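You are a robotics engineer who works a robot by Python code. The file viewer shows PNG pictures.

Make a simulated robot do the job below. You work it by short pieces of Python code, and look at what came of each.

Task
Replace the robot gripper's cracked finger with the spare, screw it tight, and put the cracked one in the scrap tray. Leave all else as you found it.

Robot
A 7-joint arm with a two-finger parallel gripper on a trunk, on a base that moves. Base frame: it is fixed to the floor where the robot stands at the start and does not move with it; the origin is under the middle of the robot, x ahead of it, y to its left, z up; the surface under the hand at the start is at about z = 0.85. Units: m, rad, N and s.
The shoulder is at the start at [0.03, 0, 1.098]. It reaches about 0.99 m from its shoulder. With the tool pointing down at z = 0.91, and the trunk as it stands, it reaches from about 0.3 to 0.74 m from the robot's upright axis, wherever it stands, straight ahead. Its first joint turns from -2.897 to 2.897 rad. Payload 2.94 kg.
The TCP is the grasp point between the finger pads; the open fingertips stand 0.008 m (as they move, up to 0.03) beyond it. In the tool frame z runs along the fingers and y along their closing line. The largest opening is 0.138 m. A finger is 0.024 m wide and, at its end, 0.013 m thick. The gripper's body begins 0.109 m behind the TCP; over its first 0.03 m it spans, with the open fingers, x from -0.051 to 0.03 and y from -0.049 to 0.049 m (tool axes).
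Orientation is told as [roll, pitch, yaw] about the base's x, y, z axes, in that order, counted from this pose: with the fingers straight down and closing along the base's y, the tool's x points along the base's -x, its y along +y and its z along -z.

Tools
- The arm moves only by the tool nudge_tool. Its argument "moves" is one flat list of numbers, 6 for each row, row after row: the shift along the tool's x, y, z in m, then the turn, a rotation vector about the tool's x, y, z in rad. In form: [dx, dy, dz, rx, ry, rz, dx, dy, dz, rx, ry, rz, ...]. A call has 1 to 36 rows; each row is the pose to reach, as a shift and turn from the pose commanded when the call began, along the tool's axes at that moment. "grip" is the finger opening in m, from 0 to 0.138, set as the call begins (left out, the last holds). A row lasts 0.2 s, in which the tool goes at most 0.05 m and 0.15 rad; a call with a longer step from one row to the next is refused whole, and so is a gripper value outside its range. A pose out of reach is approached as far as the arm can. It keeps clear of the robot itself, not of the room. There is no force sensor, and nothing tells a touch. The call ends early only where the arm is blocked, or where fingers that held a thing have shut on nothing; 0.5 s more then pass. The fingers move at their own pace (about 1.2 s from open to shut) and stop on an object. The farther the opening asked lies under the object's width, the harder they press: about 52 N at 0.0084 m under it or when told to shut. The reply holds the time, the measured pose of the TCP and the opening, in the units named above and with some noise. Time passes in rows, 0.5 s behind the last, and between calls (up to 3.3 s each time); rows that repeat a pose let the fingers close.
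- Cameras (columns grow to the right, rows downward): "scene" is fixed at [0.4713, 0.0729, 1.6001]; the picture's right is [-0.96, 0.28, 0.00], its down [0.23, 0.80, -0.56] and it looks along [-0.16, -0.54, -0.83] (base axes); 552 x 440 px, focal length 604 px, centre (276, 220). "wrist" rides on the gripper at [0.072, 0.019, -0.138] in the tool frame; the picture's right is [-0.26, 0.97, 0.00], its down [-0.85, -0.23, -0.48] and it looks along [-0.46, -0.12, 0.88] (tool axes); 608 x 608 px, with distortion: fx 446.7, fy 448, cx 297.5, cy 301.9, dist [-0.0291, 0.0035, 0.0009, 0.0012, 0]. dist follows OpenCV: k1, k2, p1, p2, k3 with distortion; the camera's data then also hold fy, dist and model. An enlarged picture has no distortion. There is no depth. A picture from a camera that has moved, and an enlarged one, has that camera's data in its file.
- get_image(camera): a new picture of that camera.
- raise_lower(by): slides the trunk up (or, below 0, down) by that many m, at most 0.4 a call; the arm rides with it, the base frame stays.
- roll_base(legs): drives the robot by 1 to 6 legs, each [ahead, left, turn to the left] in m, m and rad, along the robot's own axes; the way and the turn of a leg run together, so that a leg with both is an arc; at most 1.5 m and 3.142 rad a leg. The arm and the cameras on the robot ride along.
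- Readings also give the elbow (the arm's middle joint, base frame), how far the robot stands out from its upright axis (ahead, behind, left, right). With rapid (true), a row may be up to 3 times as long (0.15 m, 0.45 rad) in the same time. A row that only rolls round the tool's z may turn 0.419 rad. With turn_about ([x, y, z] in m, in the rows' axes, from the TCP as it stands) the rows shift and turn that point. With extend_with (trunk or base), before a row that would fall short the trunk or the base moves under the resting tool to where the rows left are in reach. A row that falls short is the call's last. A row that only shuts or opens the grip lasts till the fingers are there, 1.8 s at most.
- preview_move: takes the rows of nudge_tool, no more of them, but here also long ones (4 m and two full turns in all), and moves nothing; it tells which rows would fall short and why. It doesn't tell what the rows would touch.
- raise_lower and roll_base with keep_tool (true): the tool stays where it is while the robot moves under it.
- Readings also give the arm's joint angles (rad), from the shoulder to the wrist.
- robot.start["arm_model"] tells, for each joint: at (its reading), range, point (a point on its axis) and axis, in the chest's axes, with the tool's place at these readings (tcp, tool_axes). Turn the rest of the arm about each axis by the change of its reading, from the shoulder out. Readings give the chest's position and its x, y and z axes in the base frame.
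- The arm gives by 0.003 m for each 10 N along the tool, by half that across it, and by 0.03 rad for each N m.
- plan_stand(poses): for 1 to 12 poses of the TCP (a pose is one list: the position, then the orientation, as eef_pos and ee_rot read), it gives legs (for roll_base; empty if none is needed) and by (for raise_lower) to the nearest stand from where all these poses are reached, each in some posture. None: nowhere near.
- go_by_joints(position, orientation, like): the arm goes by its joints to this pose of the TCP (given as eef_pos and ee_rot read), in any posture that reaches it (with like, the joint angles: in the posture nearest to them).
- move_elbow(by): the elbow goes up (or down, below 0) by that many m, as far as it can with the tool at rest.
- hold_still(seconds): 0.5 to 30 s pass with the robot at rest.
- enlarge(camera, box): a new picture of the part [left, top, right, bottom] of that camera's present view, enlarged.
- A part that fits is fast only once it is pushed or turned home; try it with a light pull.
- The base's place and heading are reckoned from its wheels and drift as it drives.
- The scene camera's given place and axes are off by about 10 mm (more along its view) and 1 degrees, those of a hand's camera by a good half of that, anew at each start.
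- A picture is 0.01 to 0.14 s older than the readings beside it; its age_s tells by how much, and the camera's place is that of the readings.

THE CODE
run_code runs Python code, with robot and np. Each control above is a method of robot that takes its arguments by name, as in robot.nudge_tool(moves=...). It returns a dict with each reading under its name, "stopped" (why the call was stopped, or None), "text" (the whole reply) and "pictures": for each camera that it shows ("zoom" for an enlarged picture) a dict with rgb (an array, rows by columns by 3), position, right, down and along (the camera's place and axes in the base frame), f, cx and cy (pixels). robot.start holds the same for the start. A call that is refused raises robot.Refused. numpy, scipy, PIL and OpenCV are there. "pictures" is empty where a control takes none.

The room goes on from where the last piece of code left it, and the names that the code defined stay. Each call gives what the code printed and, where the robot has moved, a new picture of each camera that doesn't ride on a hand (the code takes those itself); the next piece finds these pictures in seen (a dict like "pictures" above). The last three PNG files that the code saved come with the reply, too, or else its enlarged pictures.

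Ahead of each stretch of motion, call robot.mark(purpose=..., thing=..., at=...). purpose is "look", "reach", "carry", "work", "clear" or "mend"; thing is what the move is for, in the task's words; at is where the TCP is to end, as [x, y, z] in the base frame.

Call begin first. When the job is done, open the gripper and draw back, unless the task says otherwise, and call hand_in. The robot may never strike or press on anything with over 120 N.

Request:
begin()

```text
The code runs in /workdir/runs/start0.
clock: 0.0
eef_pos: [0.1415, -0.4276, 1.1125]
ee_rot: [-0.002, 0.0, 0.001]
finger_gap: 0.1382
joint angles: [0.665, 0.227, -0.764, 1.67, 0.162, 1.309, -1.457]
elbow: [0.0949, -0.0826, 1.4407]
trunk travel left (down, up): [-0.318, 0.136]
robot x, y, heading: [-0.0016, -0.0015, -0.003]
stands out: [0.283, 0.283, 0.283, 0.521]
chest position: [0.0004, -0.0006, 1.0976]
chest axes: [[1.0, 0.0, 0.0], [0.0, 1.0, 0.0], [0.0, 0.0, 1.0]]
at 0 s; pictures: scene
```

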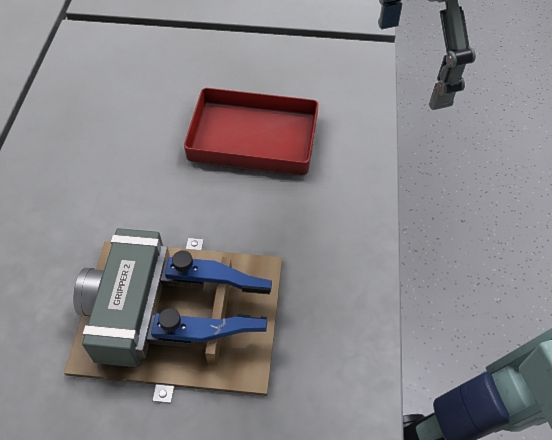

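```python
from PIL import Image
import json
print({k:(v if k not in('pictures',) else list(v.keys())) for k,v in robot.start.items()})
r=robot.get_image(camera='wrist')
print(r['text'])
p=r['pictures']['wrist']
print({k:v for k,v in p.items() if k!='rgb'})
Image.fromarray(p['rgb']).save('w0.png')
w0=p
r=robot.enlarge(camera='scene',box=[60,215,300,415])
p=r['pictures']['zoom']
print({k:v for k,v in p.items() if k!='rgb'},p['rgb'].shape)
Image.fromarray(p['rgb']).save('z0.png')
r=robot.enlarge(camera='scene',box=[140,240,280,360])
p=r['pictures']['zoom']
Image.fromarray(p['rgb']).save('z1.png')
```

```text
{'stopped': None, 'text': 'clock: 0.0\neef_pos: [0.1415, -0.4276, 1.1125]\nee_rot: [-0.002, 0.0, 0.001]\nfinger_gap: 0.1382\njoint angles: [0.665, 0.227, -0.764, 1.67, 0.162, 1.309, -1.457]\nelbow: [0.0949, -0.0826, 1.4407]\ntrunk travel left (down, up): [-0.318, 0.136]\nrobot x, y, heading: [-0.0016, -0.0015, -0.003]\nstands out: [0.283, 0.283, 0.283, 0.521]\nchest position: [0.0004, -0.0006, 1.0976]\nchest axes: [[1.0, 0.0, 0.0], [0.0, 1.0, 0.0], [0.0, 0.0, 1.0]]', 'clock': 0.0, 'eef_pos': [0.1415, -0.4276, 1.1125], 'ee_rot': [-0.002, 0.0, 0.001], 'finger_gap': 0.1382, 'joint angles': [0.665, 0.227, -0.764, 1.67, 0.162, 1.309, -1.457], 'elbow': [0.0949, -0.0826, 1.4407], 'trunk travel left (down, up)': [-0.318, 0.136], 'robot x, y, heading': [-0.0016, -0.0015, -0.003], 'stands out': [0.283, 0.283, 0.283, 0.521], 'chest position': [0.0004, -0.0006, 1.0976], 'chest axes': [[1.0, 0.0, 0.0], [0.0, 1.0, 0.0], [0.0, 0.0, 1.0]], 'pictures': ['scene', 'wrist'], 'arm_model': {'at': [0.66445, 0.22742, -0.76376, 1.67011, 0.16197, 1.3083, -1.4577], 'range': [[-2.86234, 2.86234], [-1.46608, 2.05949], [-2.56563, 2.56563], [0.03491, 2.56563], [-2.86234, 2.86234], [-2.00713, 2.00713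], [-3.00197, 3.00197]], 'point': [[0.03, 0.0, -0.14], [0.03, 0.0, 0.0], [0.0492, -0.015, 0.1052], [0.0982, -0.0835, 0.3452], [0.1169, -0.1991, 0.3488], [0.1429, -0.4275, 0.2873], [0.1429, -0.4276, 0.2173]], 'axis': [[0.0, 0.0, -1.0], [0.6166, 0.7873, 0.0], [0.1774, -0.139, 0.9743], [0.9758, 0.153, -0.1559], [0.1092, -0.9598, -0.2586], [0.9936, 0.1131, -0.0002], [-0.0001, -0.0009, -1.0]], 'slides': [False, False, False, False, False, False, False], 'tcp': [0.1429, -0.4277, 0.0153], 'tool_axes': [[-1.0, -0.0002, 0.0001], [-0.0002, 1.0, -0.0009], [-0.0001, -0.0009, -1.0]]}}
taken
{'position': array([ 0.0706, -0.4085,  1.2512]), 'right': array([ 0.2633,  0.9647, -0.0021]), 'down': array([ 0.8486, -0.2305,  0.476 ]), 'along': array([ 0.4586, -0.1272, -0.8794]), 'f': 446.7, 'cx': 297.5, 'cy': 301.9, 'fy': 448.0, 'dist': array([-0.0291,  0.0035,  0.0009,  0.0012,  0.    ]), 'model': 'radial', 'age_s': 0.042}
{'position': array([0.4713, 0.0729, 1.6001]), 'right': array([-0.9609,  0.2768,  0.    ]), 'down': array([ 0.2291,  0.7953, -0.5612]), 'along': array([-0.1553, -0.5393, -0.8277]), 'f': 1329.8, 'cx': 487.2, 'cy': 11.0, 'age_s': 0.042} (440, 552, 3)
at 0 s; pictures: w0.png, z0.png, z1.png
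```

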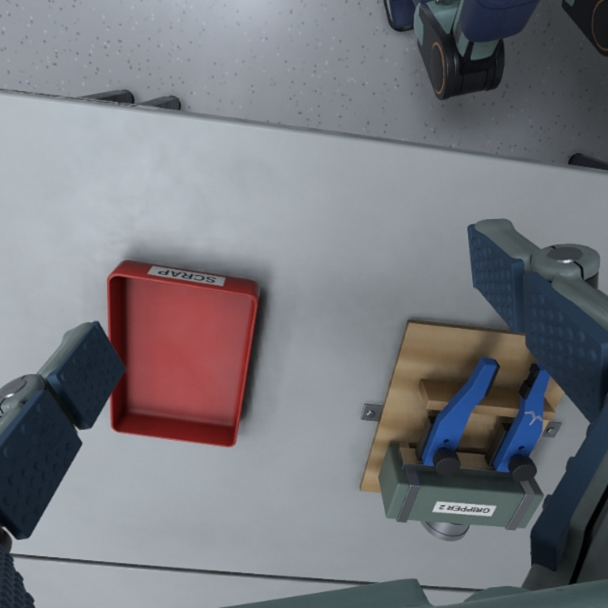

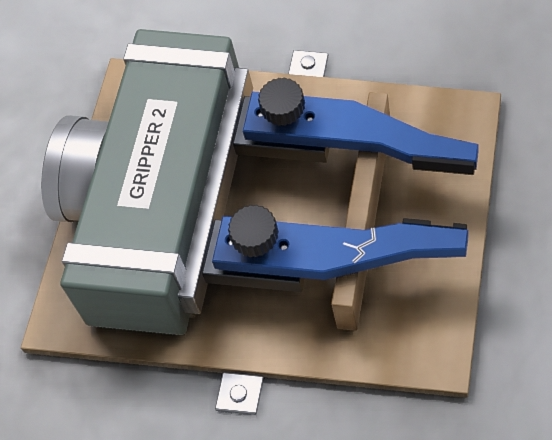

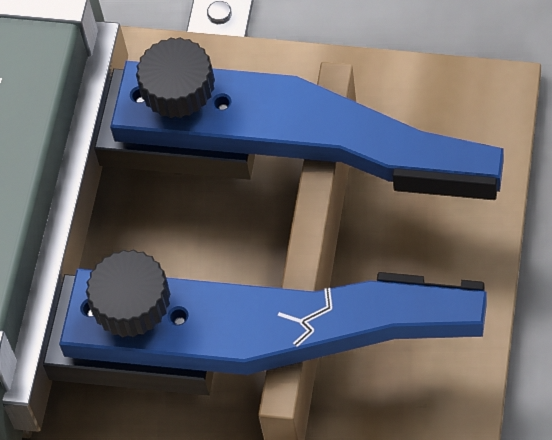

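```python
import cv2
from scipy.spatial.transform import Rotation as Rot
def ray(p,u,v):
    f=p['f']; fy=p.get('fy',f)
    if 'dist' in p and p['dist'] is not None:
        K=np.array([[f,0,p['cx']],[0,fy,p['cy']],[0,0,1]])
        x,y=cv2.undistortPoints(np.array([[[u,v]]],float),K,np.array(p['dist'],float))[0,0]
    else:
        x=(u-p['cx'])/f; y=(v-p['cy'])/fy
    d=np.array(p['along'])+x*np.array(p['right'])+y*np.array(p['down'])
    return np.array(p['position']),d/np.linalg.norm(d)
def hit(p,u,v,z):
    o,d=ray(p,u,v); return o+d*(z-o[2])/d[2]
def proj(p,X):
    X=np.atleast_2d(X)-np.array(p['position'])
    c=np.stack([X@np.array(p['right']),X@np.array(p['down']),X@np.array(p['along'])],1)
    f=p['f']; fy=p.get('fy',f)
    K=np.array([[f,0,p['cx']],[0,fy,p['cy']],[0,0,1]])
    d=np.array(p['dist'],float) if p.get('dist') is not None else np.zeros(5)
    return cv2.projectPoints(c,np.zeros(3),np.zeros(3),K,d)[0][:,0]
def tri(obs):
    A=np.zeros((3,3));b=np.zeros(3);rs=[]
    for p,u,v in obs:
        o,d=ray(p,u,v);M=np.eye(3)-np.outer(d,d);A+=M;b+=M@o;rs.append((o,M))
    X=np.linalg.solve(A,b)
    return X,[float(np.linalg.norm(M@(X-o))) for o,M in rs]
np.set_printoptions(precision=4,suppress=True,linewidth=150)
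s0=robot.start['pictures']['scene']
for uv in [(0,0),(552,0),(0,440),(552,440),(398,40),(403,430),(68,17),(0,145)]:
    print(uv,hit(s0,*uv,0.85))
for uv in [(0,92),(607,172),(607,607),(0,555),(530,590)]:
    print('w',uv,hit(w0,*uv,0.85))
print('tab',tri([(s0,194.5,243.5),(w0,371,412)]))
print('tab2',tri([(s0,163,393.5),(w0,552,430)]))
print('knob good',tri([(s0,182.5,259.5),(w0,447,463)]))
print('knob bad',tri([(s0,169.5,318.5),(w0,524,469)]))
print('board corner',tri([(s0,282,257),(w0,409,320)]))
def zoom(cam,box,name):
    r=robot.enlarge(camera=cam,box=box);p=r['pictures']['zoom'];Image.fromarray(p['rgb']).save(name);return p
zw=zoom('wrist',[400,340,600,540],'z0.png')
zs=zoom('scene',[140,295,232,368],'z1.png')
zs2=zoom('scene',[205,270,297,343],'z2.png')
```

```text
(0, 0) [ 0.7121 -1.0764  0.85  ]
(552, 0) [-0.3438 -0.7722  0.85  ]
(0, 440) [ 0.738  -0.2006  0.85  ]
(552, 440) [ 0.1001 -0.0168  0.85  ]
(398, 40) [-0.0028 -0.745   0.85  ]
(403, 430) [ 0.2677 -0.0773  0.85  ]
(68, 17) [ 0.5868 -0.9852  0.85  ]
(0, 145) [ 0.7237 -0.6835  0.85  ]
w (0, 92) [ 0.0244 -0.6529  0.85  ]
w (607, 172) [ 0.2252 -0.1656  0.85  ]
w (607, 607) [ 0.972  -0.1203  0.85  ]
w (0, 555) [ 0.5815 -1.0186  0.85  ]
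w (530, 590) [ 0.8819 -0.2452  0.85  ]
tab (array([ 0.457 , -0.4207,  0.8347]), [0.0019001598839831929, 0.0019001598839831822])
tab2 (array([ 0.5418, -0.2077,  0.8397]), [0.001914286618308173, 0.0019142866183082144])
knob good (array([ 0.479 , -0.3523,  0.9106]), [0.002195810116880105, 0.00219581011688006])
knob bad (array([ 0.5107, -0.2722,  0.9114]), [0.0017030680059978932, 0.0017030680059978629])
board corner (array([ 0.3382, -0.3583,  0.8386]), [0.00022783747847342204, 0.00022783747847329359])
at 0 s; pictures: z0.png, z1.png, z2.png
```

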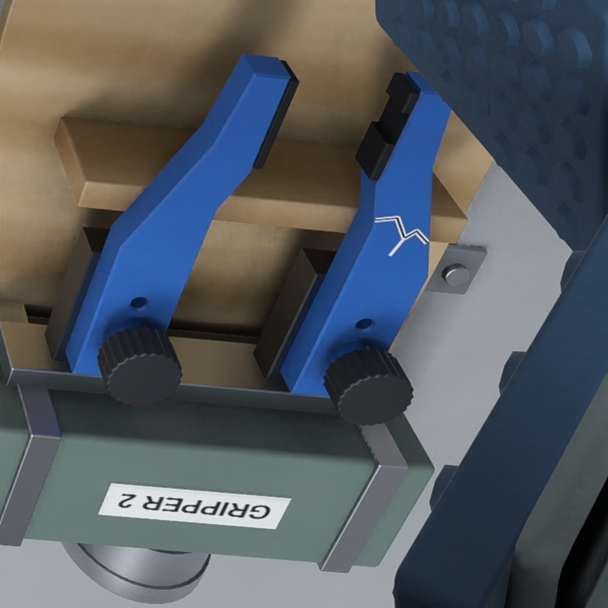

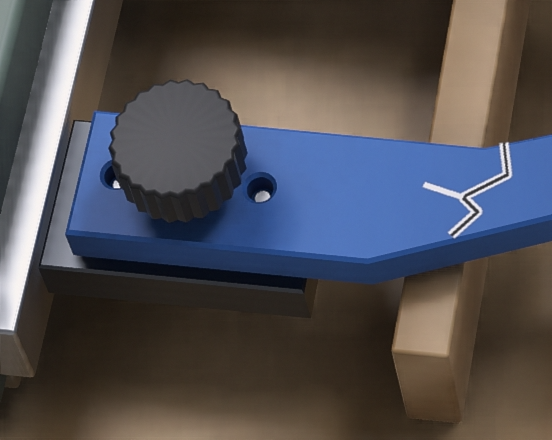

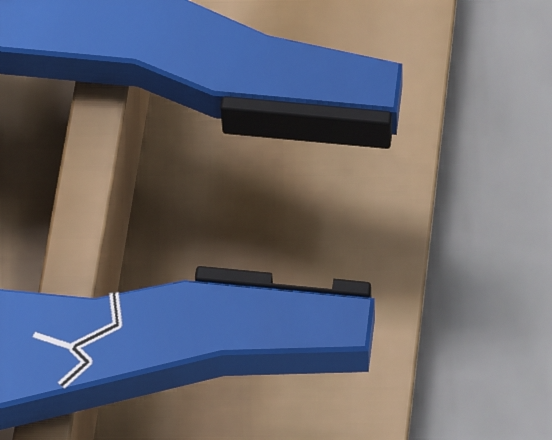

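```python
R0=np.diag([-1.,1,-1])
def Rm(rpy): return Rot.from_euler('xyz',rpy).as_matrix()@R0
def Ry(yaw): return Rm([0,0,yaw])
cmd={'p':np.array(robot.start['eef_pos'],float),'R':Rm(robot.start['ee_rot']),'yaw':0.0}
last=robot.start
def rows_of(poses):
    out=[]
    for p,R in poses:
        out+=list(cmd['R'].T@(np.array(p)-cmd['p']))+list(Rot.from_matrix(cmd['R'].T@R).as_rotvec())
    return [float(x) for x in out]
def show(r):
    print('t',r['clock'],'pos',r['eef_pos'],'rot',r['ee_rot'],'gap',r['finger_gap'],'q',r['joint angles'],'stopped',r['stopped'])
def send(poses,grip=None,**kw):
    global last
    a=dict(moves=rows_of(poses),**kw)
    if grip is not None:a['grip']=grip
    r=robot.nudge_tool(**a); last=r
    cmd['p']=np.array(poses[-1][0],float);cmd['R']=poses[-1][1]
    show(r)
    print('  err mm',(np.array(r['eef_pos'])-cmd['p'])*1000,'rot err',Rot.from_matrix(Rm(r['ee_rot'])@cmd['R'].T).as_rotvec())
    if r['stopped']: print(r['text'])
    return r
def ease(n,ramp=2):
    v=np.array([min(1,(i+1)/(ramp+1),(n-i)/(ramp+1)) for i in range(n)]);return np.cumsum(v)/v.sum()
def line(p1,yaw1,p0=None,yaw0=None,vs=0.04,ws=0.14,ramp=2):
    p0=cmd['p'] if p0 is None else np.array(p0); yaw0=cmd['yaw'] if yaw0 is None else yaw0
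    p1=np.array(p1,float);L=np.linalg.norm(p1-p0);A=abs(yaw1-yaw0)
    for n in range(1,200):
        s=ease(n,ramp);m=np.diff(np.r_[0,s]).max()
        if m*L<=vs and m*A<=ws:break
    return [(p0+(p1-p0)*t,Ry(yaw0+(yaw1-yaw0)*t)) for t in s]
def go(p1,yaw1=None,grip=None,**kw):
    yaw1=cmd['yaw'] if yaw1 is None else yaw1
    r=send(line(p1,yaw1,**kw),grip);cmd['yaw']=yaw1;return r
pics={}
def snap(name,cam='wrist'):
    r=robot.get_image(camera=cam);p=r['pictures'][cam];p['eef']=np.array(r['eef_pos']) if 'eef_pos' in r else None;p['cmd']=(cmd['p'].copy(),cmd['R'].copy())
    pics[name]=p;Image.fromarray(p['rgb']).save(name+'.png');return p
def zoom(cam,box,name):
    r=robot.enlarge(camera=cam,box=[int(b) for b in box]);p=r['pictures']['zoom'];p['cmd']=(cmd['p'].copy(),cmd['R'].copy());pics[name]=p;Image.fromarray(p['rgb']).save(name+'.png');return p
pics['zw0']=zw;pics['zs0']=zs;pics['zs1']=zs2;pics['w0']=w0;pics['s0']=s0
zt=zoom('wrist',[85,255,285,455],'ztray')
robot.mark(purpose='reach',thing="thumb screw of the cracked finger",at=[0.43,-0.285,1.08])
go([0.43,-0.285,1.08],0.0,grip=0.045)
w1=snap('w1')
print(last['text'])
```

```text
t 2.6 pos [0.4327, -0.2845, 1.0812] rot [-0.002, 0.003, 0.001] gap 0.0452 q [0.227, 0.368, -0.504, 1.55, 0.18, 1.274, -0.756] stopped None
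  err mm [2.7 0.5 1.2] rot err [-0.002  0.003  0.001]
clock: 2.6
eef_pos: [0.4327, -0.2845, 1.0812]
ee_rot: [-0.002, 0.003, 0.001]
finger_gap: 0.0452
joint angles: [0.227, 0.368, -0.504, 1.55, 0.18, 1.274, -0.756]
elbow: [0.1798, -0.0511, 1.4233]
joints allow a turn about the tool's z of: [4.363, -2.443]
trunk travel left (down, up): [-0.318, 0.136]
robot x, y, heading: [-0.0016, -0.0015, -0.003]
stands out: [0.485, 0.283, 0.283, 0.334]
chest position: [0.0005, -0.0006, 1.0976]
chest axes: [[1.0, 0.0, -0.0002], [0.0, 1.0, 0.0001], [0.0002, -0.0001, 1.0]]
at 3 s; pictures: scene, ztray.png, w1.png
```

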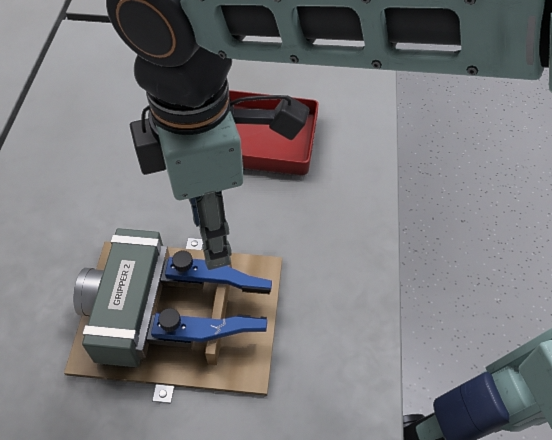

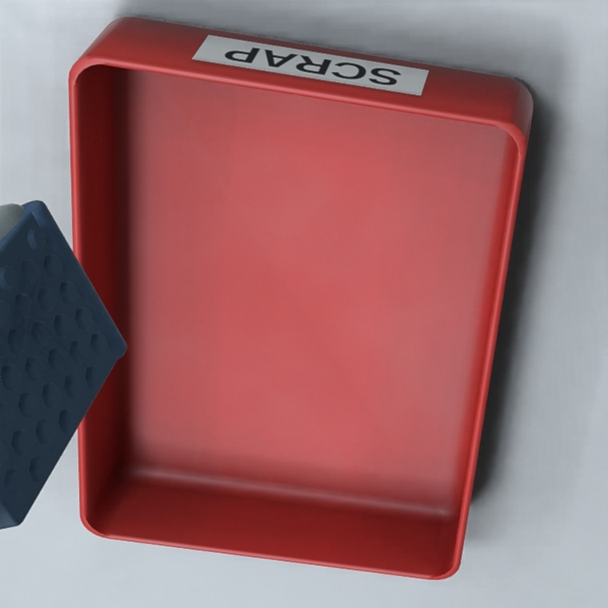

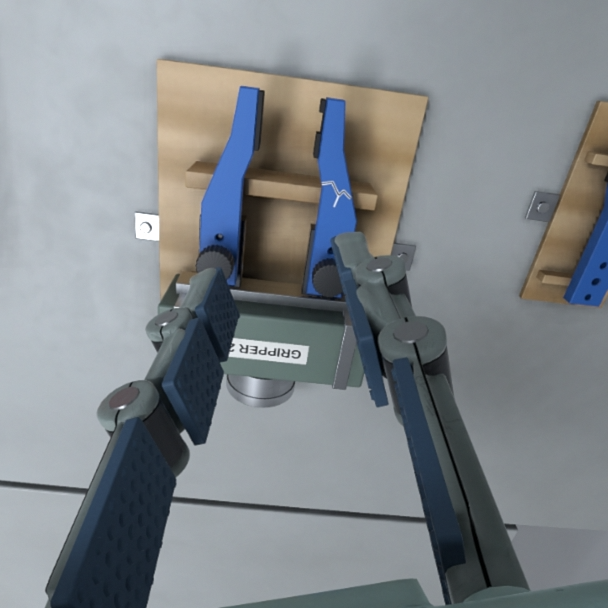

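```python
a=zoom('wrist',[170,70,410,310],'w1a')
b=zoom('wrist',[408,110,608,310],'w1b')
c=zoom('wrist',[290,210,400,320],'w1c')
for uv in [(521,297),(600,100),(590,295),(541,207)]: print(hit(w1,*uv,0.84))
print({k:v for k,v in a.items() if k!='rgb'})
print({k:v for k,v in w1.items() if k!='rgb'})
```

```text
[ 0.6072 -0.1107  0.84  ]
[ 0.4452 -0.0437  0.84  ]
[ 0.6223 -0.0458  0.84  ]
[ 0.5215 -0.0907  0.84  ]
{'position': array([ 0.3609, -0.2653,  1.218 ]), 'right': array([ 0.2612,  0.9653, -0.0019]), 'down': array([ 0.8507, -0.2293,  0.4731]), 'along': array([ 0.4562, -0.1252, -0.881 ]), 'f': 1119.6, 'cx': 323.7, 'cy': 587.1, 'age_s': 0.031, 'cmd': (array([ 0.43 , -0.285,  1.08 ]), array([[-1.,  0.,  0.],
       [ 0.,  1.,  0.],
       [ 0.,  0., -1.]]))}
{'position': array([ 0.3609, -0.2653,  1.218 ]), 'right': array([ 0.2612,  0.9653, -0.0019]), 'down': array([ 0.8507, -0.2293,  0.4731]), 'along': array([ 0.4562, -0.1252, -0.881 ]), 'f': 446.7, 'cx': 297.5, 'cy': 301.9, 'fy': 448.0, 'dist': array([-0.0291,  0.0035,  0.0009,  0.0012,  0.    ]), 'model': 'radial', 'age_s': 0.031, 'eef': None, 'cmd': (array([ 0.43 , -0.285,  1.08 ]), array([[-1.,  0.,  0.],
       [ 0.,  1.,  0.],
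       [ 0.,  0., -1.]]))}
at 3 s; pictures: w1a.png, w1b.png, w1c.png
```

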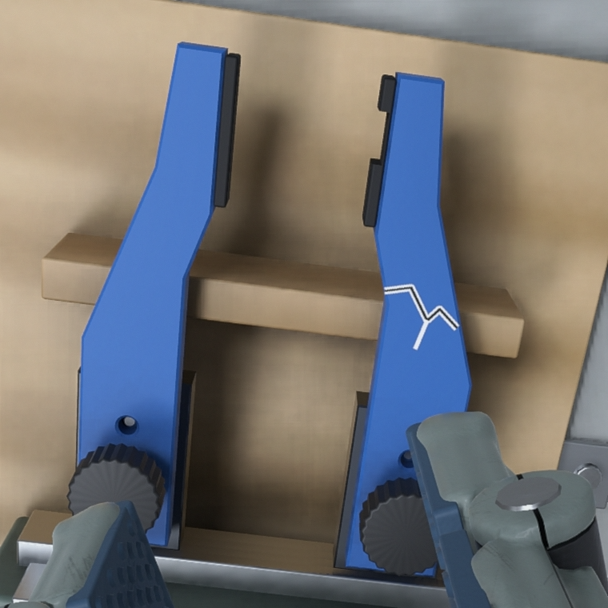

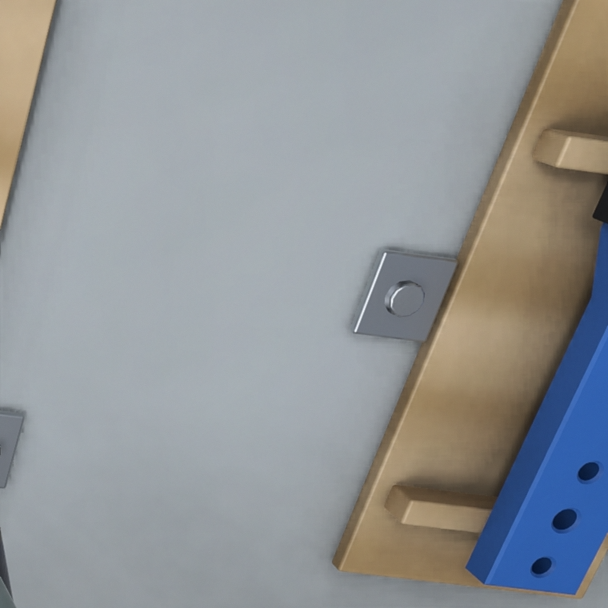

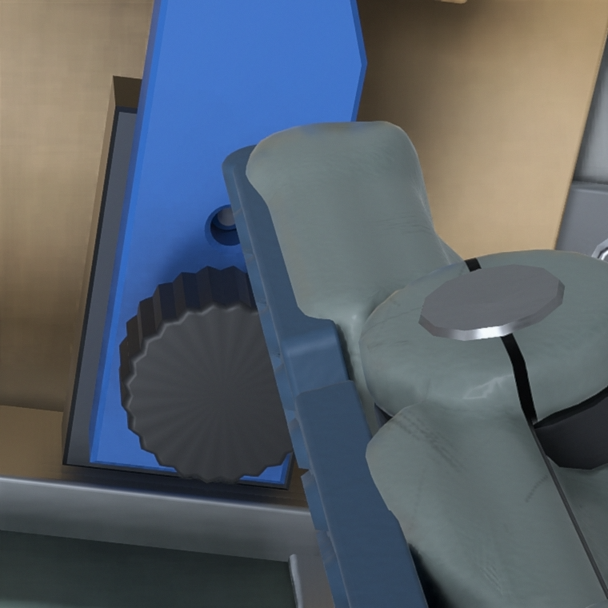

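```python
zoom('wrist',[120,260,400,440],'w1d')
zoom('wrist',[125,190,255,320],'w1e')
zoom('wrist',[225,75,355,205],'w1f')
zoom('wrist',[140,220,400,480],'w1g')
robot.mark(purpose='reach',thing="thumb screw of the cracked finger",at=[0.495,-0.275,1.03])
go([0.495,-0.275,1.03],-1.95)
w2=snap('w2')
print(last['text'])
```

```text
t 6.3 pos [0.4959, -0.2754, 1.0303] rot [0.0, 0.004, -1.952] gap 0.0452 q [-0.021, 0.646, -0.864, 1.44, 0.499, 1.286, 1.068] stopped None
  err mm [ 0.9 -0.4  0.3] rot err [ 0.0037 -0.0015 -0.002 ]
clock: 6.3
eef_pos: [0.4959, -0.2754, 1.0303]
ee_rot: [0.0, 0.004, -1.952]
finger_gap: 0.0452
joint angles: [-0.021, 0.646, -0.864, 1.44, 0.499, 1.286, 1.068]
elbow: [0.2642, -0.0205, 1.3733]
joints allow a turn about the tool's z of: [2.269, -4.538]
trunk travel left (down, up): [-0.318, 0.136]
robot x, y, heading: [-0.0016, -0.0015, -0.003]
stands out: [0.563, 0.283, 0.283, 0.329]
chest position: [-0.0007, 0.001, 1.0984]
chest axes: [[1.0, 0.0, 0.0003], [0.0, 1.0, -0.0001], [-0.0003, 0.0001, 1.0]]
at 6 s; pictures: scene, w1f.png, w1g.png, w2.png
```

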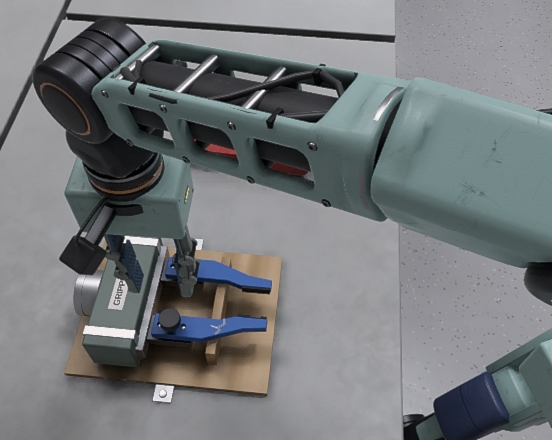

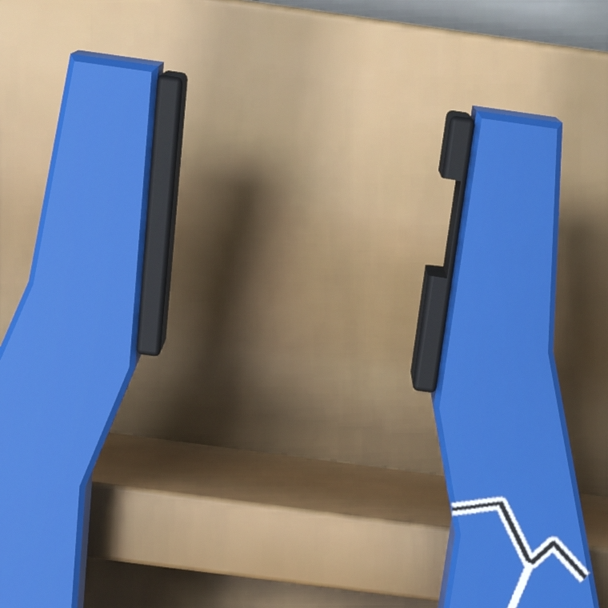

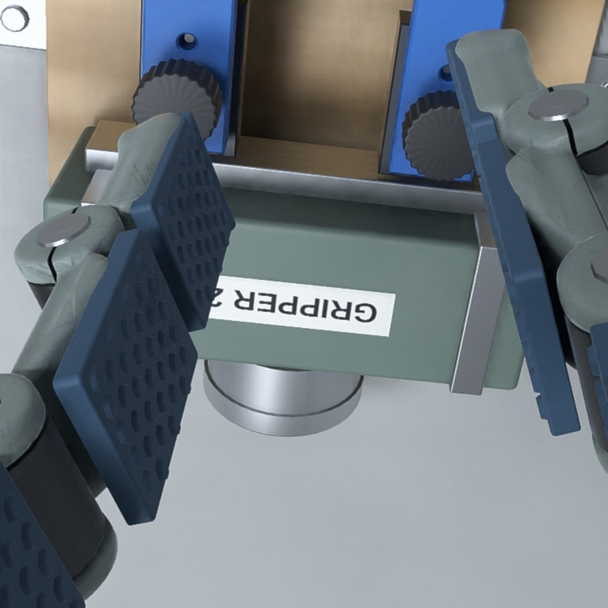

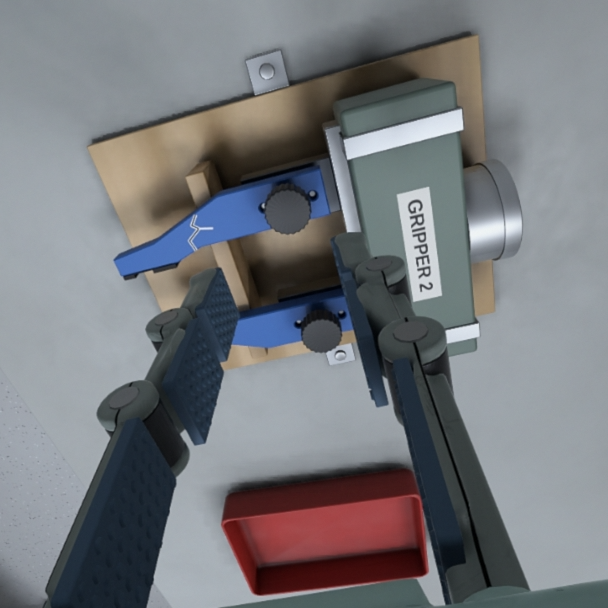

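```python
pics['s2']=seen['scene']
zoom('scene',[100,225,220,321],'s2a')
zoom('wrist',[270,280,370,380],'w2d')
zoom('wrist',[225,30,315,120],'w2e')
zoom('wrist',[245,140,365,260],'w2a')
zoom('wrist',[105,170,235,300],'w2b')
zoom('wrist',[310,70,550,310],'w2c')
```

```text
at 6 s; pictures: w2a.png, w2b.png, w2c.png
```

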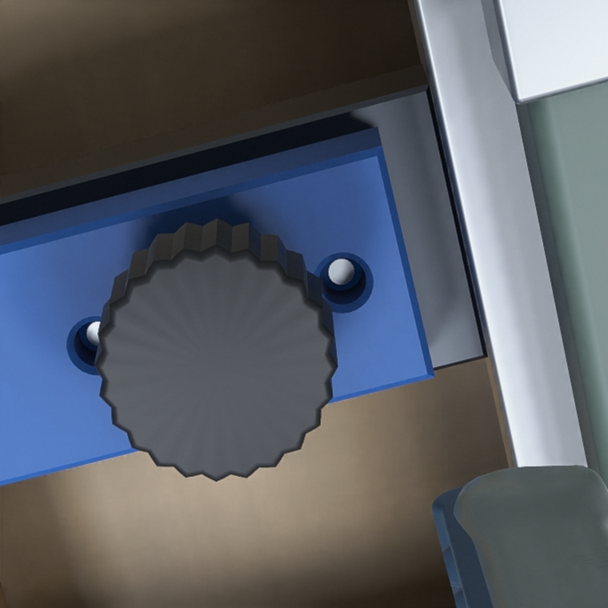

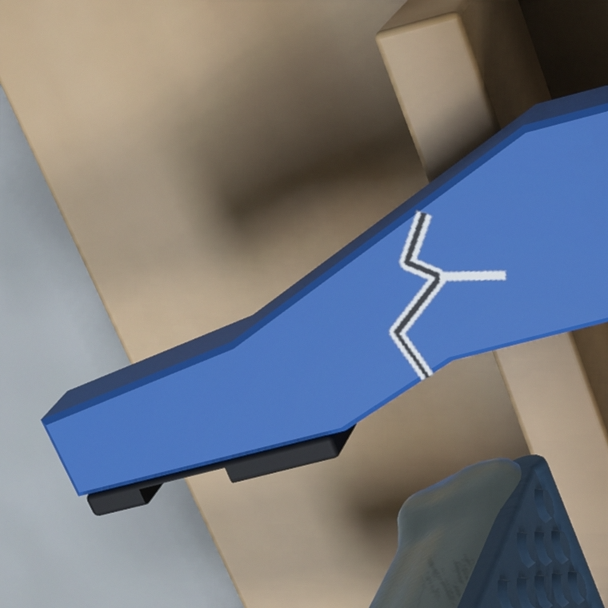

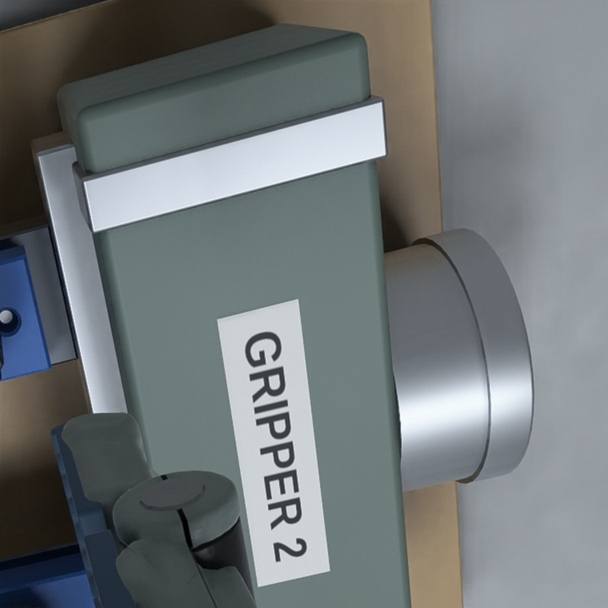

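View /workdir/runs/start0/s2a.png

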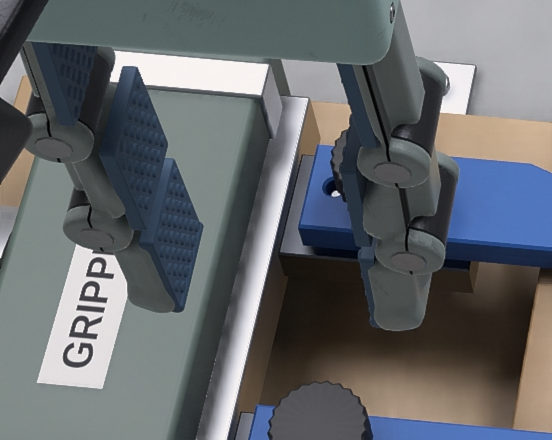

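View /workdir/runs/start0/w2d.png

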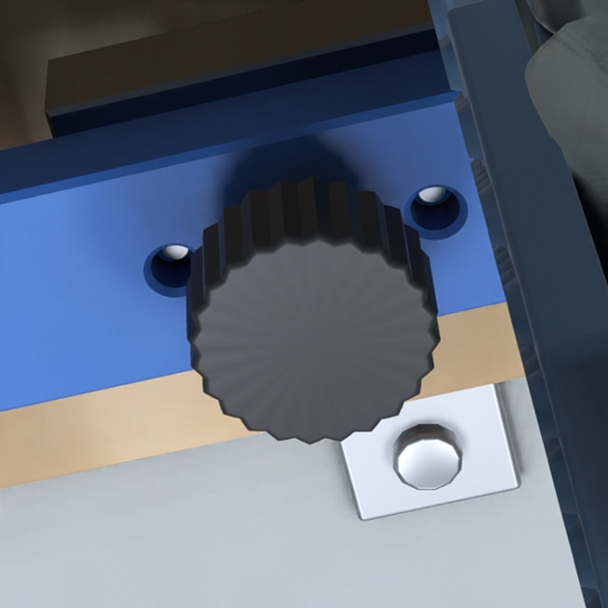

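View /workdir/runs/start0/w2e.png

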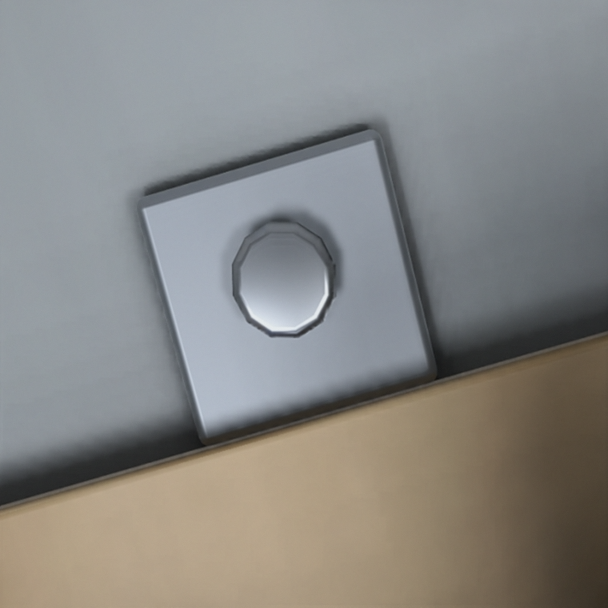

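View /workdir/runs/start0/w1e.png

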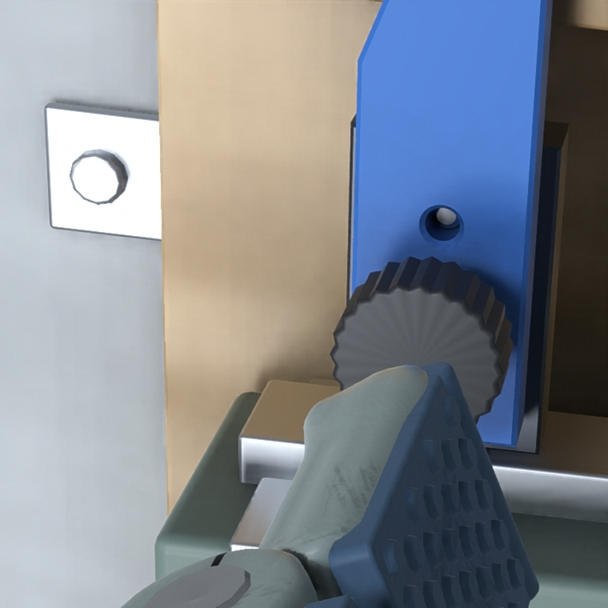

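```python
from scipy.optimize import least_squares
obs={
'knob_bad':[('w2a',216,364),('w1c',221,394),('zw0',370,390),('zs0',177,141)],
'knob_good':[('w2d',314,341),('w1e',418,362),('zw0',142,379)],
'hole_bad_f':[('w1c',230,225),('zw0',364,324),('zs0',262,186),('w2a',97,346)],
'hole_bad_r':[('w2a',343,283),('zs0',115,174)],
'hole_good_f':[('w2d',175,269),('w1e',441,223),('zw0',140,303)],
'hole_good_r':[('w2d',436,211),('s2a',334,187)],
'crack_tip':[('w2b',506,275),('w1a',415,349),('zw0',390,255),('zs0',424,185)],
'crack_j':[('w2b',438,277),('w1f',531,563),('zw0',404,237),('zs0',464,197)],
'crack_e':[('w2b',397,333),('w1f',501,504),('zw0',397,218),('zs0',509,175)],
'lab1':[('w2c',299,299),('w1g',391,336),('zw0',287,528)],
'lab2':[('w2c',217,319),('w1g',395,294),('zw0',292,499)],
'lab3':[('w2c',330,571),('zw0',98,516),('s2a',37,383)],
'lab4':[('w2c',258,586),('zw0',113,485),('s2a',102,388)],
'tab1':[('w2d',428,463),('w1e',97,178),('w0',371,412.5),('s0',194.5,243)],
'tab2':[('w2e',284,284),('zw0',457,274),('s0',163,393.5)],
'bc1':[('w2',88,147),('w1',428,96.5),('s0',267.5,393)],
'bc2':[('w1',158,61),('w0',409,321),('s0',282,257)],
'tip_bad_o':[('w2b',43,420),('w1f',561,124),('zs1',368,346)],
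'tip_bad_i':[('w2b',80,493),('w1f',477,113),('zs1',373,298)],
'tip_good_o':[('w1f',73,57),('zs1',399,64),('zw0',252,75)],
'strap1':[('w2c',83,178),('w1g',504,250),('zw0',407,468)],
'strap2':[('w2c',94,231),('w1g',479,246),('zw0',381,466)],
'strap3':[('w2c',386,154),('w1g',451,392),('zw0',322,570)],
'plate1':[('w1e',241,437),('s2a',309,98)],
'bar1':[('w2b',377,38),('w1a',523,320),('zs0',446,355)],
}
def iswrist(n): return not(n.startswith('s') or n.startswith('zs'))
def camR(p): 
    M=np.stack([p['right'],p['down'],p['along']],1);U,_,V=np.linalg.svd(M);return U@V
def key(n): return tuple(np.round(pics[n]['position'],4))+tuple(np.round(pics[n]['right'],3))
cal={'w':np.zeros(6),'s':np.zeros(6),'v':{}}
def corr(n,c=None):
    c=cal if c is None else c
    p=dict(pics[n]);R=camR(p);x=c['w'] if iswrist(n) else c['s']
    pos=p['position']+R@x[:3];R=R@Rot.from_rotvec(x[3:]).as_matrix()
    v=c['v'].get(key(n))
    if v is not None: pos=pos+v[:3];R=Rot.from_rotvec(v[3:]).as_matrix()@R
    p['position']=pos;p['right'],p['down'],p['along']=R.T;return p
def BA(sp=0.0005,sr=0.0012,verbose=True):
    global cal,P
    names=list(obs);ks=sorted({key(o[0]) for n in names for o in obs[n] if iswrist(o[0])})
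    X0=np.array([tri([(corr(a),u,v) for a,u,v in obs[n]])[0] for n in names])
    used=sorted({o[0] for n in names for o in obs[n]})
    by={a:[(i,u,v) for i,n in enumerate(names) for (b,u,v) in obs[n] if b==a] for a in used}
    def un(x):
        return {'w':x[:6],'s':x[6:12],'v':{k:x[12+6*i:18+6*i] for i,k in enumerate(ks)}},x[12+6*len(ks):].reshape(-1,3)
    def res(x):
        c,X=un(x);out=[]
        for a in used:
            p=corr(a,c);I=[b[0] for b in by[a]];uv=np.array([b[1:] for b in by[a]])
            out.append(((proj(p,X[I])-uv)/(1.3 if p['f']>700 else 0.8)).ravel())
        out+= [c['w']/np.r_[[.005]*3,[.01]*3],c['s']/np.r_[[.012]*3,[.018]*3]]
        out+= [v/np.r_[[sp]*3,[sr]*3] for v in c['v'].values()]
        return np.concatenate(out)
    x0=np.r_[cal['w'],cal['s'],np.zeros(6*len(ks)),X0.ravel()]
    s=least_squares(res,x0,x_scale=1e-3,loss='soft_l1',f_scale=2)
    cal,X=un(s.x);P=dict(zip(names,X))
    sd=np.sqrt(np.diag(np.linalg.inv(s.jac.T@s.jac)));cs,Xs=un(sd)
    print('cost',s.cost,len(s.fun)-len(x0),'w',cal['w'],cs['w'],'s',cal['s'])
    for k in ks:print(k[:3],cal['v'][k])
    if verbose:
        for i,n in enumerate(names):
            print(n,X[i],Xs[i]*1000,[(a,np.round(proj(corr(a),X[i])[0]-[u,v],1).tolist()) for a,u,v in obs[n] if np.abs(proj(corr(a),X[i])[0]-[u,v]).max()>2])
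BA()
```

```text
cost 893.5601269073769 81 w [ 0.0065 -0.0039 -0.0022 -0.0051 -0.0005  0.0021] [0.0009 0.0025 0.0043 0.0027 0.0022 0.0029] s [-0.0046  0.002   0.0002  0.0134  0.0179  0.018 ]
(np.float64(0.0706), np.float64(-0.4085), np.float64(1.2512)) [ 0.0001 -0.      0.     -0.0002 -0.0005 -0.0005]
(np.float64(0.3609), np.float64(-0.2653), np.float64(1.218)) [-0.0002  0.0001  0.0004  0.0001  0.0001 -0.0001]
(np.float64(0.5419), np.float64(-0.216), np.float64(1.1692)) [ 0.     -0.     -0.0005  0.0003 -0.0002  0.0006]
knob_bad [ 0.5003 -0.2726  0.9265] [0.6154 0.6018 5.0514] [('w1c', [-0.7, -4.0]), ('zw0', [2.6, 6.8]), ('zs0', [-2.2, 1.8])]
knob_good [ 0.468  -0.3501  0.9275] [0.5156 0.5343 5.0382] []
hole_bad_f [ 0.4862 -0.2668  0.9069] [0.6028 0.6074 5.07  ] [('zs0', [-0.9, 4.1])]
hole_bad_r [ 0.5144 -0.2778  0.9096] [0.6472 0.7142 5.2021] []
hole_good_f [ 0.4541 -0.3443  0.9069] [0.5144 0.5351 5.0655] [('zw0', [-2.2, -0.6])]
hole_good_r [ 0.4811 -0.3574  0.9041] [0.69   1.139  5.3768] [('s2a', [-0.0, 3.0])]
crack_tip [ 0.4537 -0.2575  0.9076] [0.6025 0.6135 5.0578] []
crack_j [ 0.4465 -0.2523  0.9078] [0.6031 0.617  5.056 ] []
crack_e [ 0.4366 -0.2547  0.9077] [0.6019 0.6118 5.0533] []
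lab1 [ 0.5703 -0.3082  0.9239] [0.8383 0.7826 5.1341] [('w2c', [-2.8, -1.2]), ('zw0', [-7.6, 2.5])]
lab2 [ 0.554  -0.3022  0.9229] [0.7268 0.6838 5.0906] []
lab3 [ 0.5451 -0.3734  0.9225] [0.9907 0.7991 5.1264] [('w2c', [3.9, -4.4]), ('s2a', [54.6, -214.2])]
lab4 [ 0.5287 -0.3658  0.9226] [0.9867 0.7681 5.1338] [('w2c', [3.2, -5.6]), ('s2a', [51.7, -212.3])]
tab1 [ 0.4446 -0.4163  0.8557] [0.574  0.7012 5.1962] []
tab2 [ 0.5305 -0.2095  0.8552] [0.7738 0.797  5.1958] []
bc1 [ 0.4061 -0.1714  0.8571] [0.9129 0.9448 5.2653] []
bc2 [ 0.3303 -0.3551  0.856 ] [0.8964 0.83   5.2388] []
tip_bad_o [ 0.3883 -0.2348  0.9067] [0.6818 0.6783 5.0633] []
tip_bad_i [ 0.3839 -0.2455  0.9063] [0.6714 0.6581 5.0679] []
tip_good_o [ 0.3626 -0.2972  0.9061] [0.6473 0.5964 5.0471] [('zw0', [1.1, -2.3])]
strap1 [ 0.547  -0.26    0.9229] [0.7632 0.7251 5.0997] [('w1g', [8.6, -0.0])]
strap2 [ 0.5427 -0.2699  0.9234] [0.7294 0.6951 5.0922] [('w1g', [2.1, 1.0])]
strap3 [ 0.5997 -0.2934  0.9236] [0.8718 0.7786 5.1244] []
plate1 [ 0.4818 -0.3908  0.9042] [0.7521 0.8969 5.2974] []
bar1 [ 0.4577 -0.2252  0.8954] [0.6775 0.6963 5.0989] [('zs0', [2.1, -0.4])]
at 6 s; pictures: none, as the robot has not moved
```

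```python
obs['lab3']=obs['lab3'][:2];obs['lab4']=obs['lab4'][:2]
obs['lab1']=[('w2c',299,299),('w1g',391,336),('s2a',37,383)];obs['lab2'].append(('s2a',102,388))
obs['knob_bad']=[('w2a',216,364),('w1c',221,394),('zs0',177,141)]
del obs['strap1']
BA()
Rct=np.stack([[-np.sin(np.radians(15)),np.cos(np.radians(15)),0],[0,0,0],[0,0,0]],1)
tl=np.radians(28.4);h=np.array([np.cos(np.radians(15)),np.sin(np.radians(15)),0])
Rct[:,2]=-h*np.sin(tl)+np.array([0,0,np.cos(tl)]);Rct[:,1]=np.cross(Rct[:,2],Rct[:,0])
pct=np.array([0.072,0.0193,-0.138])
def toolpose(n):
    p=pics[n];R=camR(p)@Rct.T;return p['position']-R@pct,R
for n in ['w0','w1','w2']:
    t,R=toolpose(n);print(n,t,Rot.from_matrix(R@R0.T).as_euler('xyz'))
t,R=toolpose('w2')
for o in [[('s2a',183,309),('w2a',434,498)],[('s2a',370,324),('w2b',543,457)],[('s2a',203,226),('w2',239.5,315)],[('s2a',95,240),('w2c',173,493)]]:
    X,e=tri([(corr(a),u,v) for a,u,v in o]);print(R.T@(X-t),e)
print(pics['w2a'].keys())
for i in range(3):
    r=robot.get_image(camera='wrist');p=r['pictures']['wrist'];print(p['position'],p['along'],p['right'],list(r.keys()))
```

```text
cost 27.466635569661953 74 w [ 0.0063 -0.0037 -0.0014 -0.0028 -0.0003  0.0031] [0.0009 0.0025 0.0042 0.0027 0.0021 0.0029] s [-0.0013 -0.0049  0.0003  0.0044  0.0126  0.0099]
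(np.float64(0.0706), np.float64(-0.4085), np.float64(1.2512)) [ 0.0001 -0.      0.0001 -0.0002 -0.0004 -0.0004]
(np.float64(0.3609), np.float64(-0.2653), np.float64(1.218)) [-0.0001  0.0001  0.0003  0.0001  0.0001 -0.0002]
(np.float64(0.5419), np.float64(-0.216), np.float64(1.1692)) [ 0.     -0.     -0.0004  0.0002 -0.0002  0.0005]
knob_bad [ 0.5003 -0.2725  0.9259] [0.6056 0.6018 4.9594] []
knob_good [ 0.4678 -0.3502  0.9263] [0.5108 0.5323 4.9492] []
hole_bad_f [ 0.4861 -0.2668  0.9055] [0.5987 0.6047 4.9769] []
hole_bad_r [ 0.5144 -0.2779  0.9076] [0.6364 0.6951 5.0916] []
hole_good_f [ 0.4539 -0.3443  0.9056] [0.51   0.531  4.9732] [('zw0', [-2.0, -0.3])]
hole_good_r [ 0.4819 -0.3555  0.9064] [0.6505 1.0311 5.2293] []
crack_tip [ 0.4536 -0.2575  0.9063] [0.5996 0.611  4.9687] []
crack_j [ 0.4464 -0.2523  0.9065] [0.6007 0.6147 4.9662] []
crack_e [ 0.4365 -0.2546  0.9065] [0.5988 0.6089 4.9634] []
lab1 [ 0.5706 -0.309   0.9221] [0.7621 0.8142 5.071 ] []
lab2 [ 0.554  -0.3025  0.9215] [0.7101 0.6791 4.9946] []
lab3 [ 0.5437 -0.3739  0.9217] [0.6978 0.7165 4.9883] []
lab4 [ 0.5272 -0.3665  0.922 ] [0.6634 0.6729 4.9801] []
tab1 [ 0.4444 -0.4164  0.854 ] [0.5687 0.689  5.0965] []
tab2 [ 0.5306 -0.2094  0.8534] [0.7697 0.7902 5.0964] []
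bc1 [ 0.4059 -0.1711  0.8557] [0.9028 0.9337 5.1688] []
bc2 [ 0.3301 -0.3551  0.8546] [0.8386 0.8299 5.1615] []
tip_bad_o [ 0.3882 -0.2347  0.9057] [0.6742 0.6744 4.9753] [('zs1', [-0.4, 2.3])]
tip_bad_i [ 0.3838 -0.2454  0.9053] [0.6625 0.6532 4.9743] []
tip_good_o [ 0.3625 -0.2972  0.9052] [0.6332 0.5962 4.9523] []
strap2 [ 0.5427 -0.27    0.922 ] [0.725  0.693  4.9981] []
strap3 [ 0.5999 -0.2937  0.9219] [0.8597 0.7757 5.0275] []
plate1 [ 0.4832 -0.3926  0.8989] [0.7238 0.8746 5.1804] []
bar1 [ 0.4576 -0.225   0.8939] [0.6693 0.6915 5.0033] []
w0 [ 0.1425 -0.4284  1.1132] [-0.0022  0.0002 -0.0046]
w1 [ 0.4324 -0.2849  1.0798] [-0.0011  0.0033 -0.0025]
w2 [ 0.4972 -0.2752  1.031 ] [-0.0002  0.0025 -1.9543]
[0.0107 0.023  0.0286] [0.00037707714472926435, 0.0003770771447294713]
[ 0.0103 -0.0229  0.0289] [0.00012459715957484246, 0.00012459715957486932]
[ 0.0284  0.0003 -0.0486] [0.00043398450796108053, 0.0004339845079612499]
[ 0.0119  0.0368 -0.0063] [5.522674267980266e-05, 5.5226742680013025e-05]
dict_keys(['position', 'right', 'down', 'along', 'f', 'cx', 'cy', 'age_s', 'rgb', 'cmd'])
[ 0.5419 -0.216   1.1692] [-0.2854 -0.3779 -0.8807] [ 0.7989 -0.6015 -0.0008] ['stopped', 'text', 'taken', 'pictures']
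[ 0.5419 -0.216   1.1692] [-0.2854 -0.3779 -0.8807] [ 0.7989 -0.6015 -0.0008] ['stopped', 'text', 'taken', 'pictures']
[ 0.5419 -0.216   1.1692] [-0.2854 -0.3779 -0.8807] [ 0.7989 -0.6015 -0.0008] ['stopped', 'text', 'taken', 'pictures']
at 6 s; pictures: none, as the robot has not moved
```

```python
TH=-0.393;U=np.array([np.cos(TH),np.sin(TH),0]);V=np.array([-np.sin(TH),np.cos(TH),0]);Z=np.array([0,0,1.])
c=corr('w2d');k=P['knob_good']
a=hit(c,318,241,k[2]);print('rad',np.linalg.norm(a-k))
for dz in [0.010,0.012,0.014,0.016]:print(dz,proj(c,a-Z*dz))
print('dia',np.linalg.norm(hit(corr('w2a'),95,364,0.9255)-hit(corr('w2a'),337,364,0.9255)))
off=np.array([0.0018,0,0.0004])
K=P['knob_bad'].copy()
robot.mark(purpose='reach',thing="thumb screw of the cracked finger",at=[K[0],K[1],0.942])
go(np.array([K[0],K[1],0.966])-off,-3.6,grip=0.038)
w3=snap('w3');print(last['text']);t,R=toolpose('w3');print(t,Rot.from_matrix(R@R0.T).as_euler('xyz'))
zoom('wrist',[200,170,370,340],'w3a')
pics['s3']=None
zoom('scene',[120,270,220,350],'s3a')
```

```text
rad 0.012191562753464908
0.01 [[313.387  193.1872]]
0.012 [[312.4978 183.9708]]
0.014 [[311.6193 174.8649]]
0.016 [[310.7512 165.8675]]
dia 0.026729489096502818
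t 9.5 pos [0.5006, -0.2731, 0.9667] rot [-0.001, 0.001, 2.685] gap 0.0384 q [-0.164, 0.874, -1.136, 1.52, 0.817, 1.278, 2.519] stopped None
  err mm [ 2.077  -0.6157  1.1   ] rot err [ 0.0005 -0.0013  0.0018]
clock: 9.5
eef_pos: [0.5006, -0.2731, 0.9667]
ee_rot: [-0.001, 0.001, 2.685]
finger_gap: 0.0384
joint angles: [-0.164, 0.874, -1.136, 1.52, 0.817, 1.278, 2.519]
elbow: [0.3174, 0.0156, 1.3187]
joints allow a turn about the tool's z of: [0.698, -6.283]
trunk travel left (down, up): [-0.318, 0.136]
robot x, y, heading: [-0.0016, -0.0015, -0.003]
stands out: [0.579, 0.283, 0.283, 0.346]
chest position: [-0.0006, 0.0011, 1.0982]
chest axes: [[1.0, 0.0, 0.0001], [0.0, 1.0, -0.0001], [-0.0001, 0.0001, 1.0]]
[ 0.5005 -0.2739  0.9664] [-0.0026 -0.0008  2.6818]
at 9 s; pictures: scene, w3.png, w3a.png, s3a.png
```

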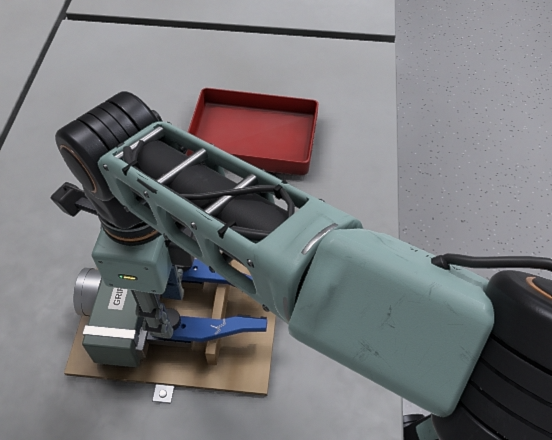

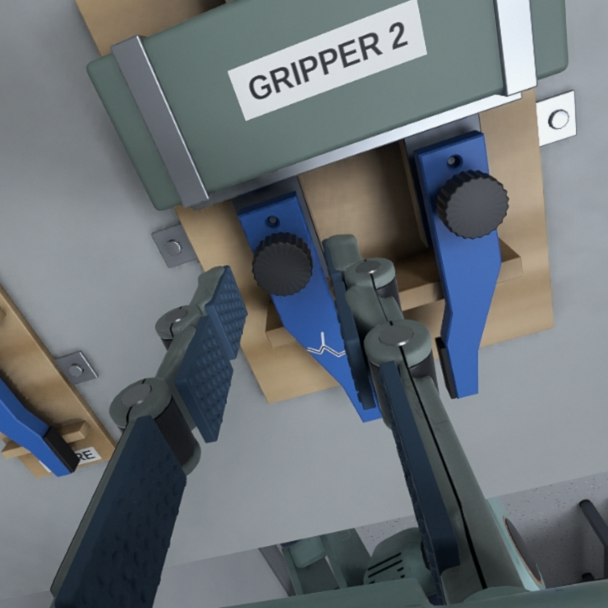

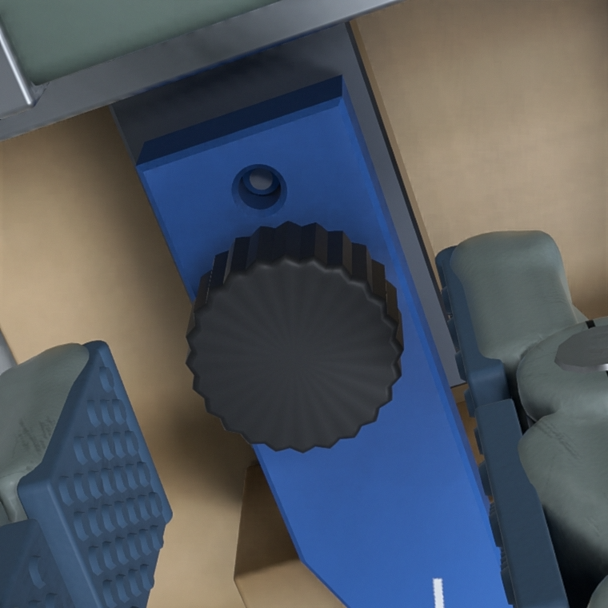

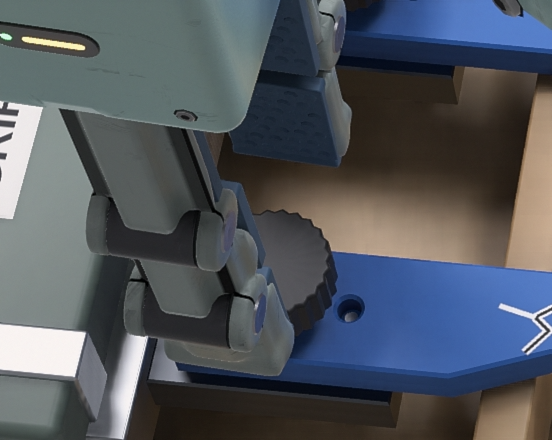

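```python
zoom('wrist',[400,80,590,270],'w3b')
zoom('wrist',[0,330,150,480],'w3c')
zoom('wrist',[130,30,370,270],'w3d')
```

```text
at 9 s; pictures: w3b.png, w3c.png, w3d.png
```

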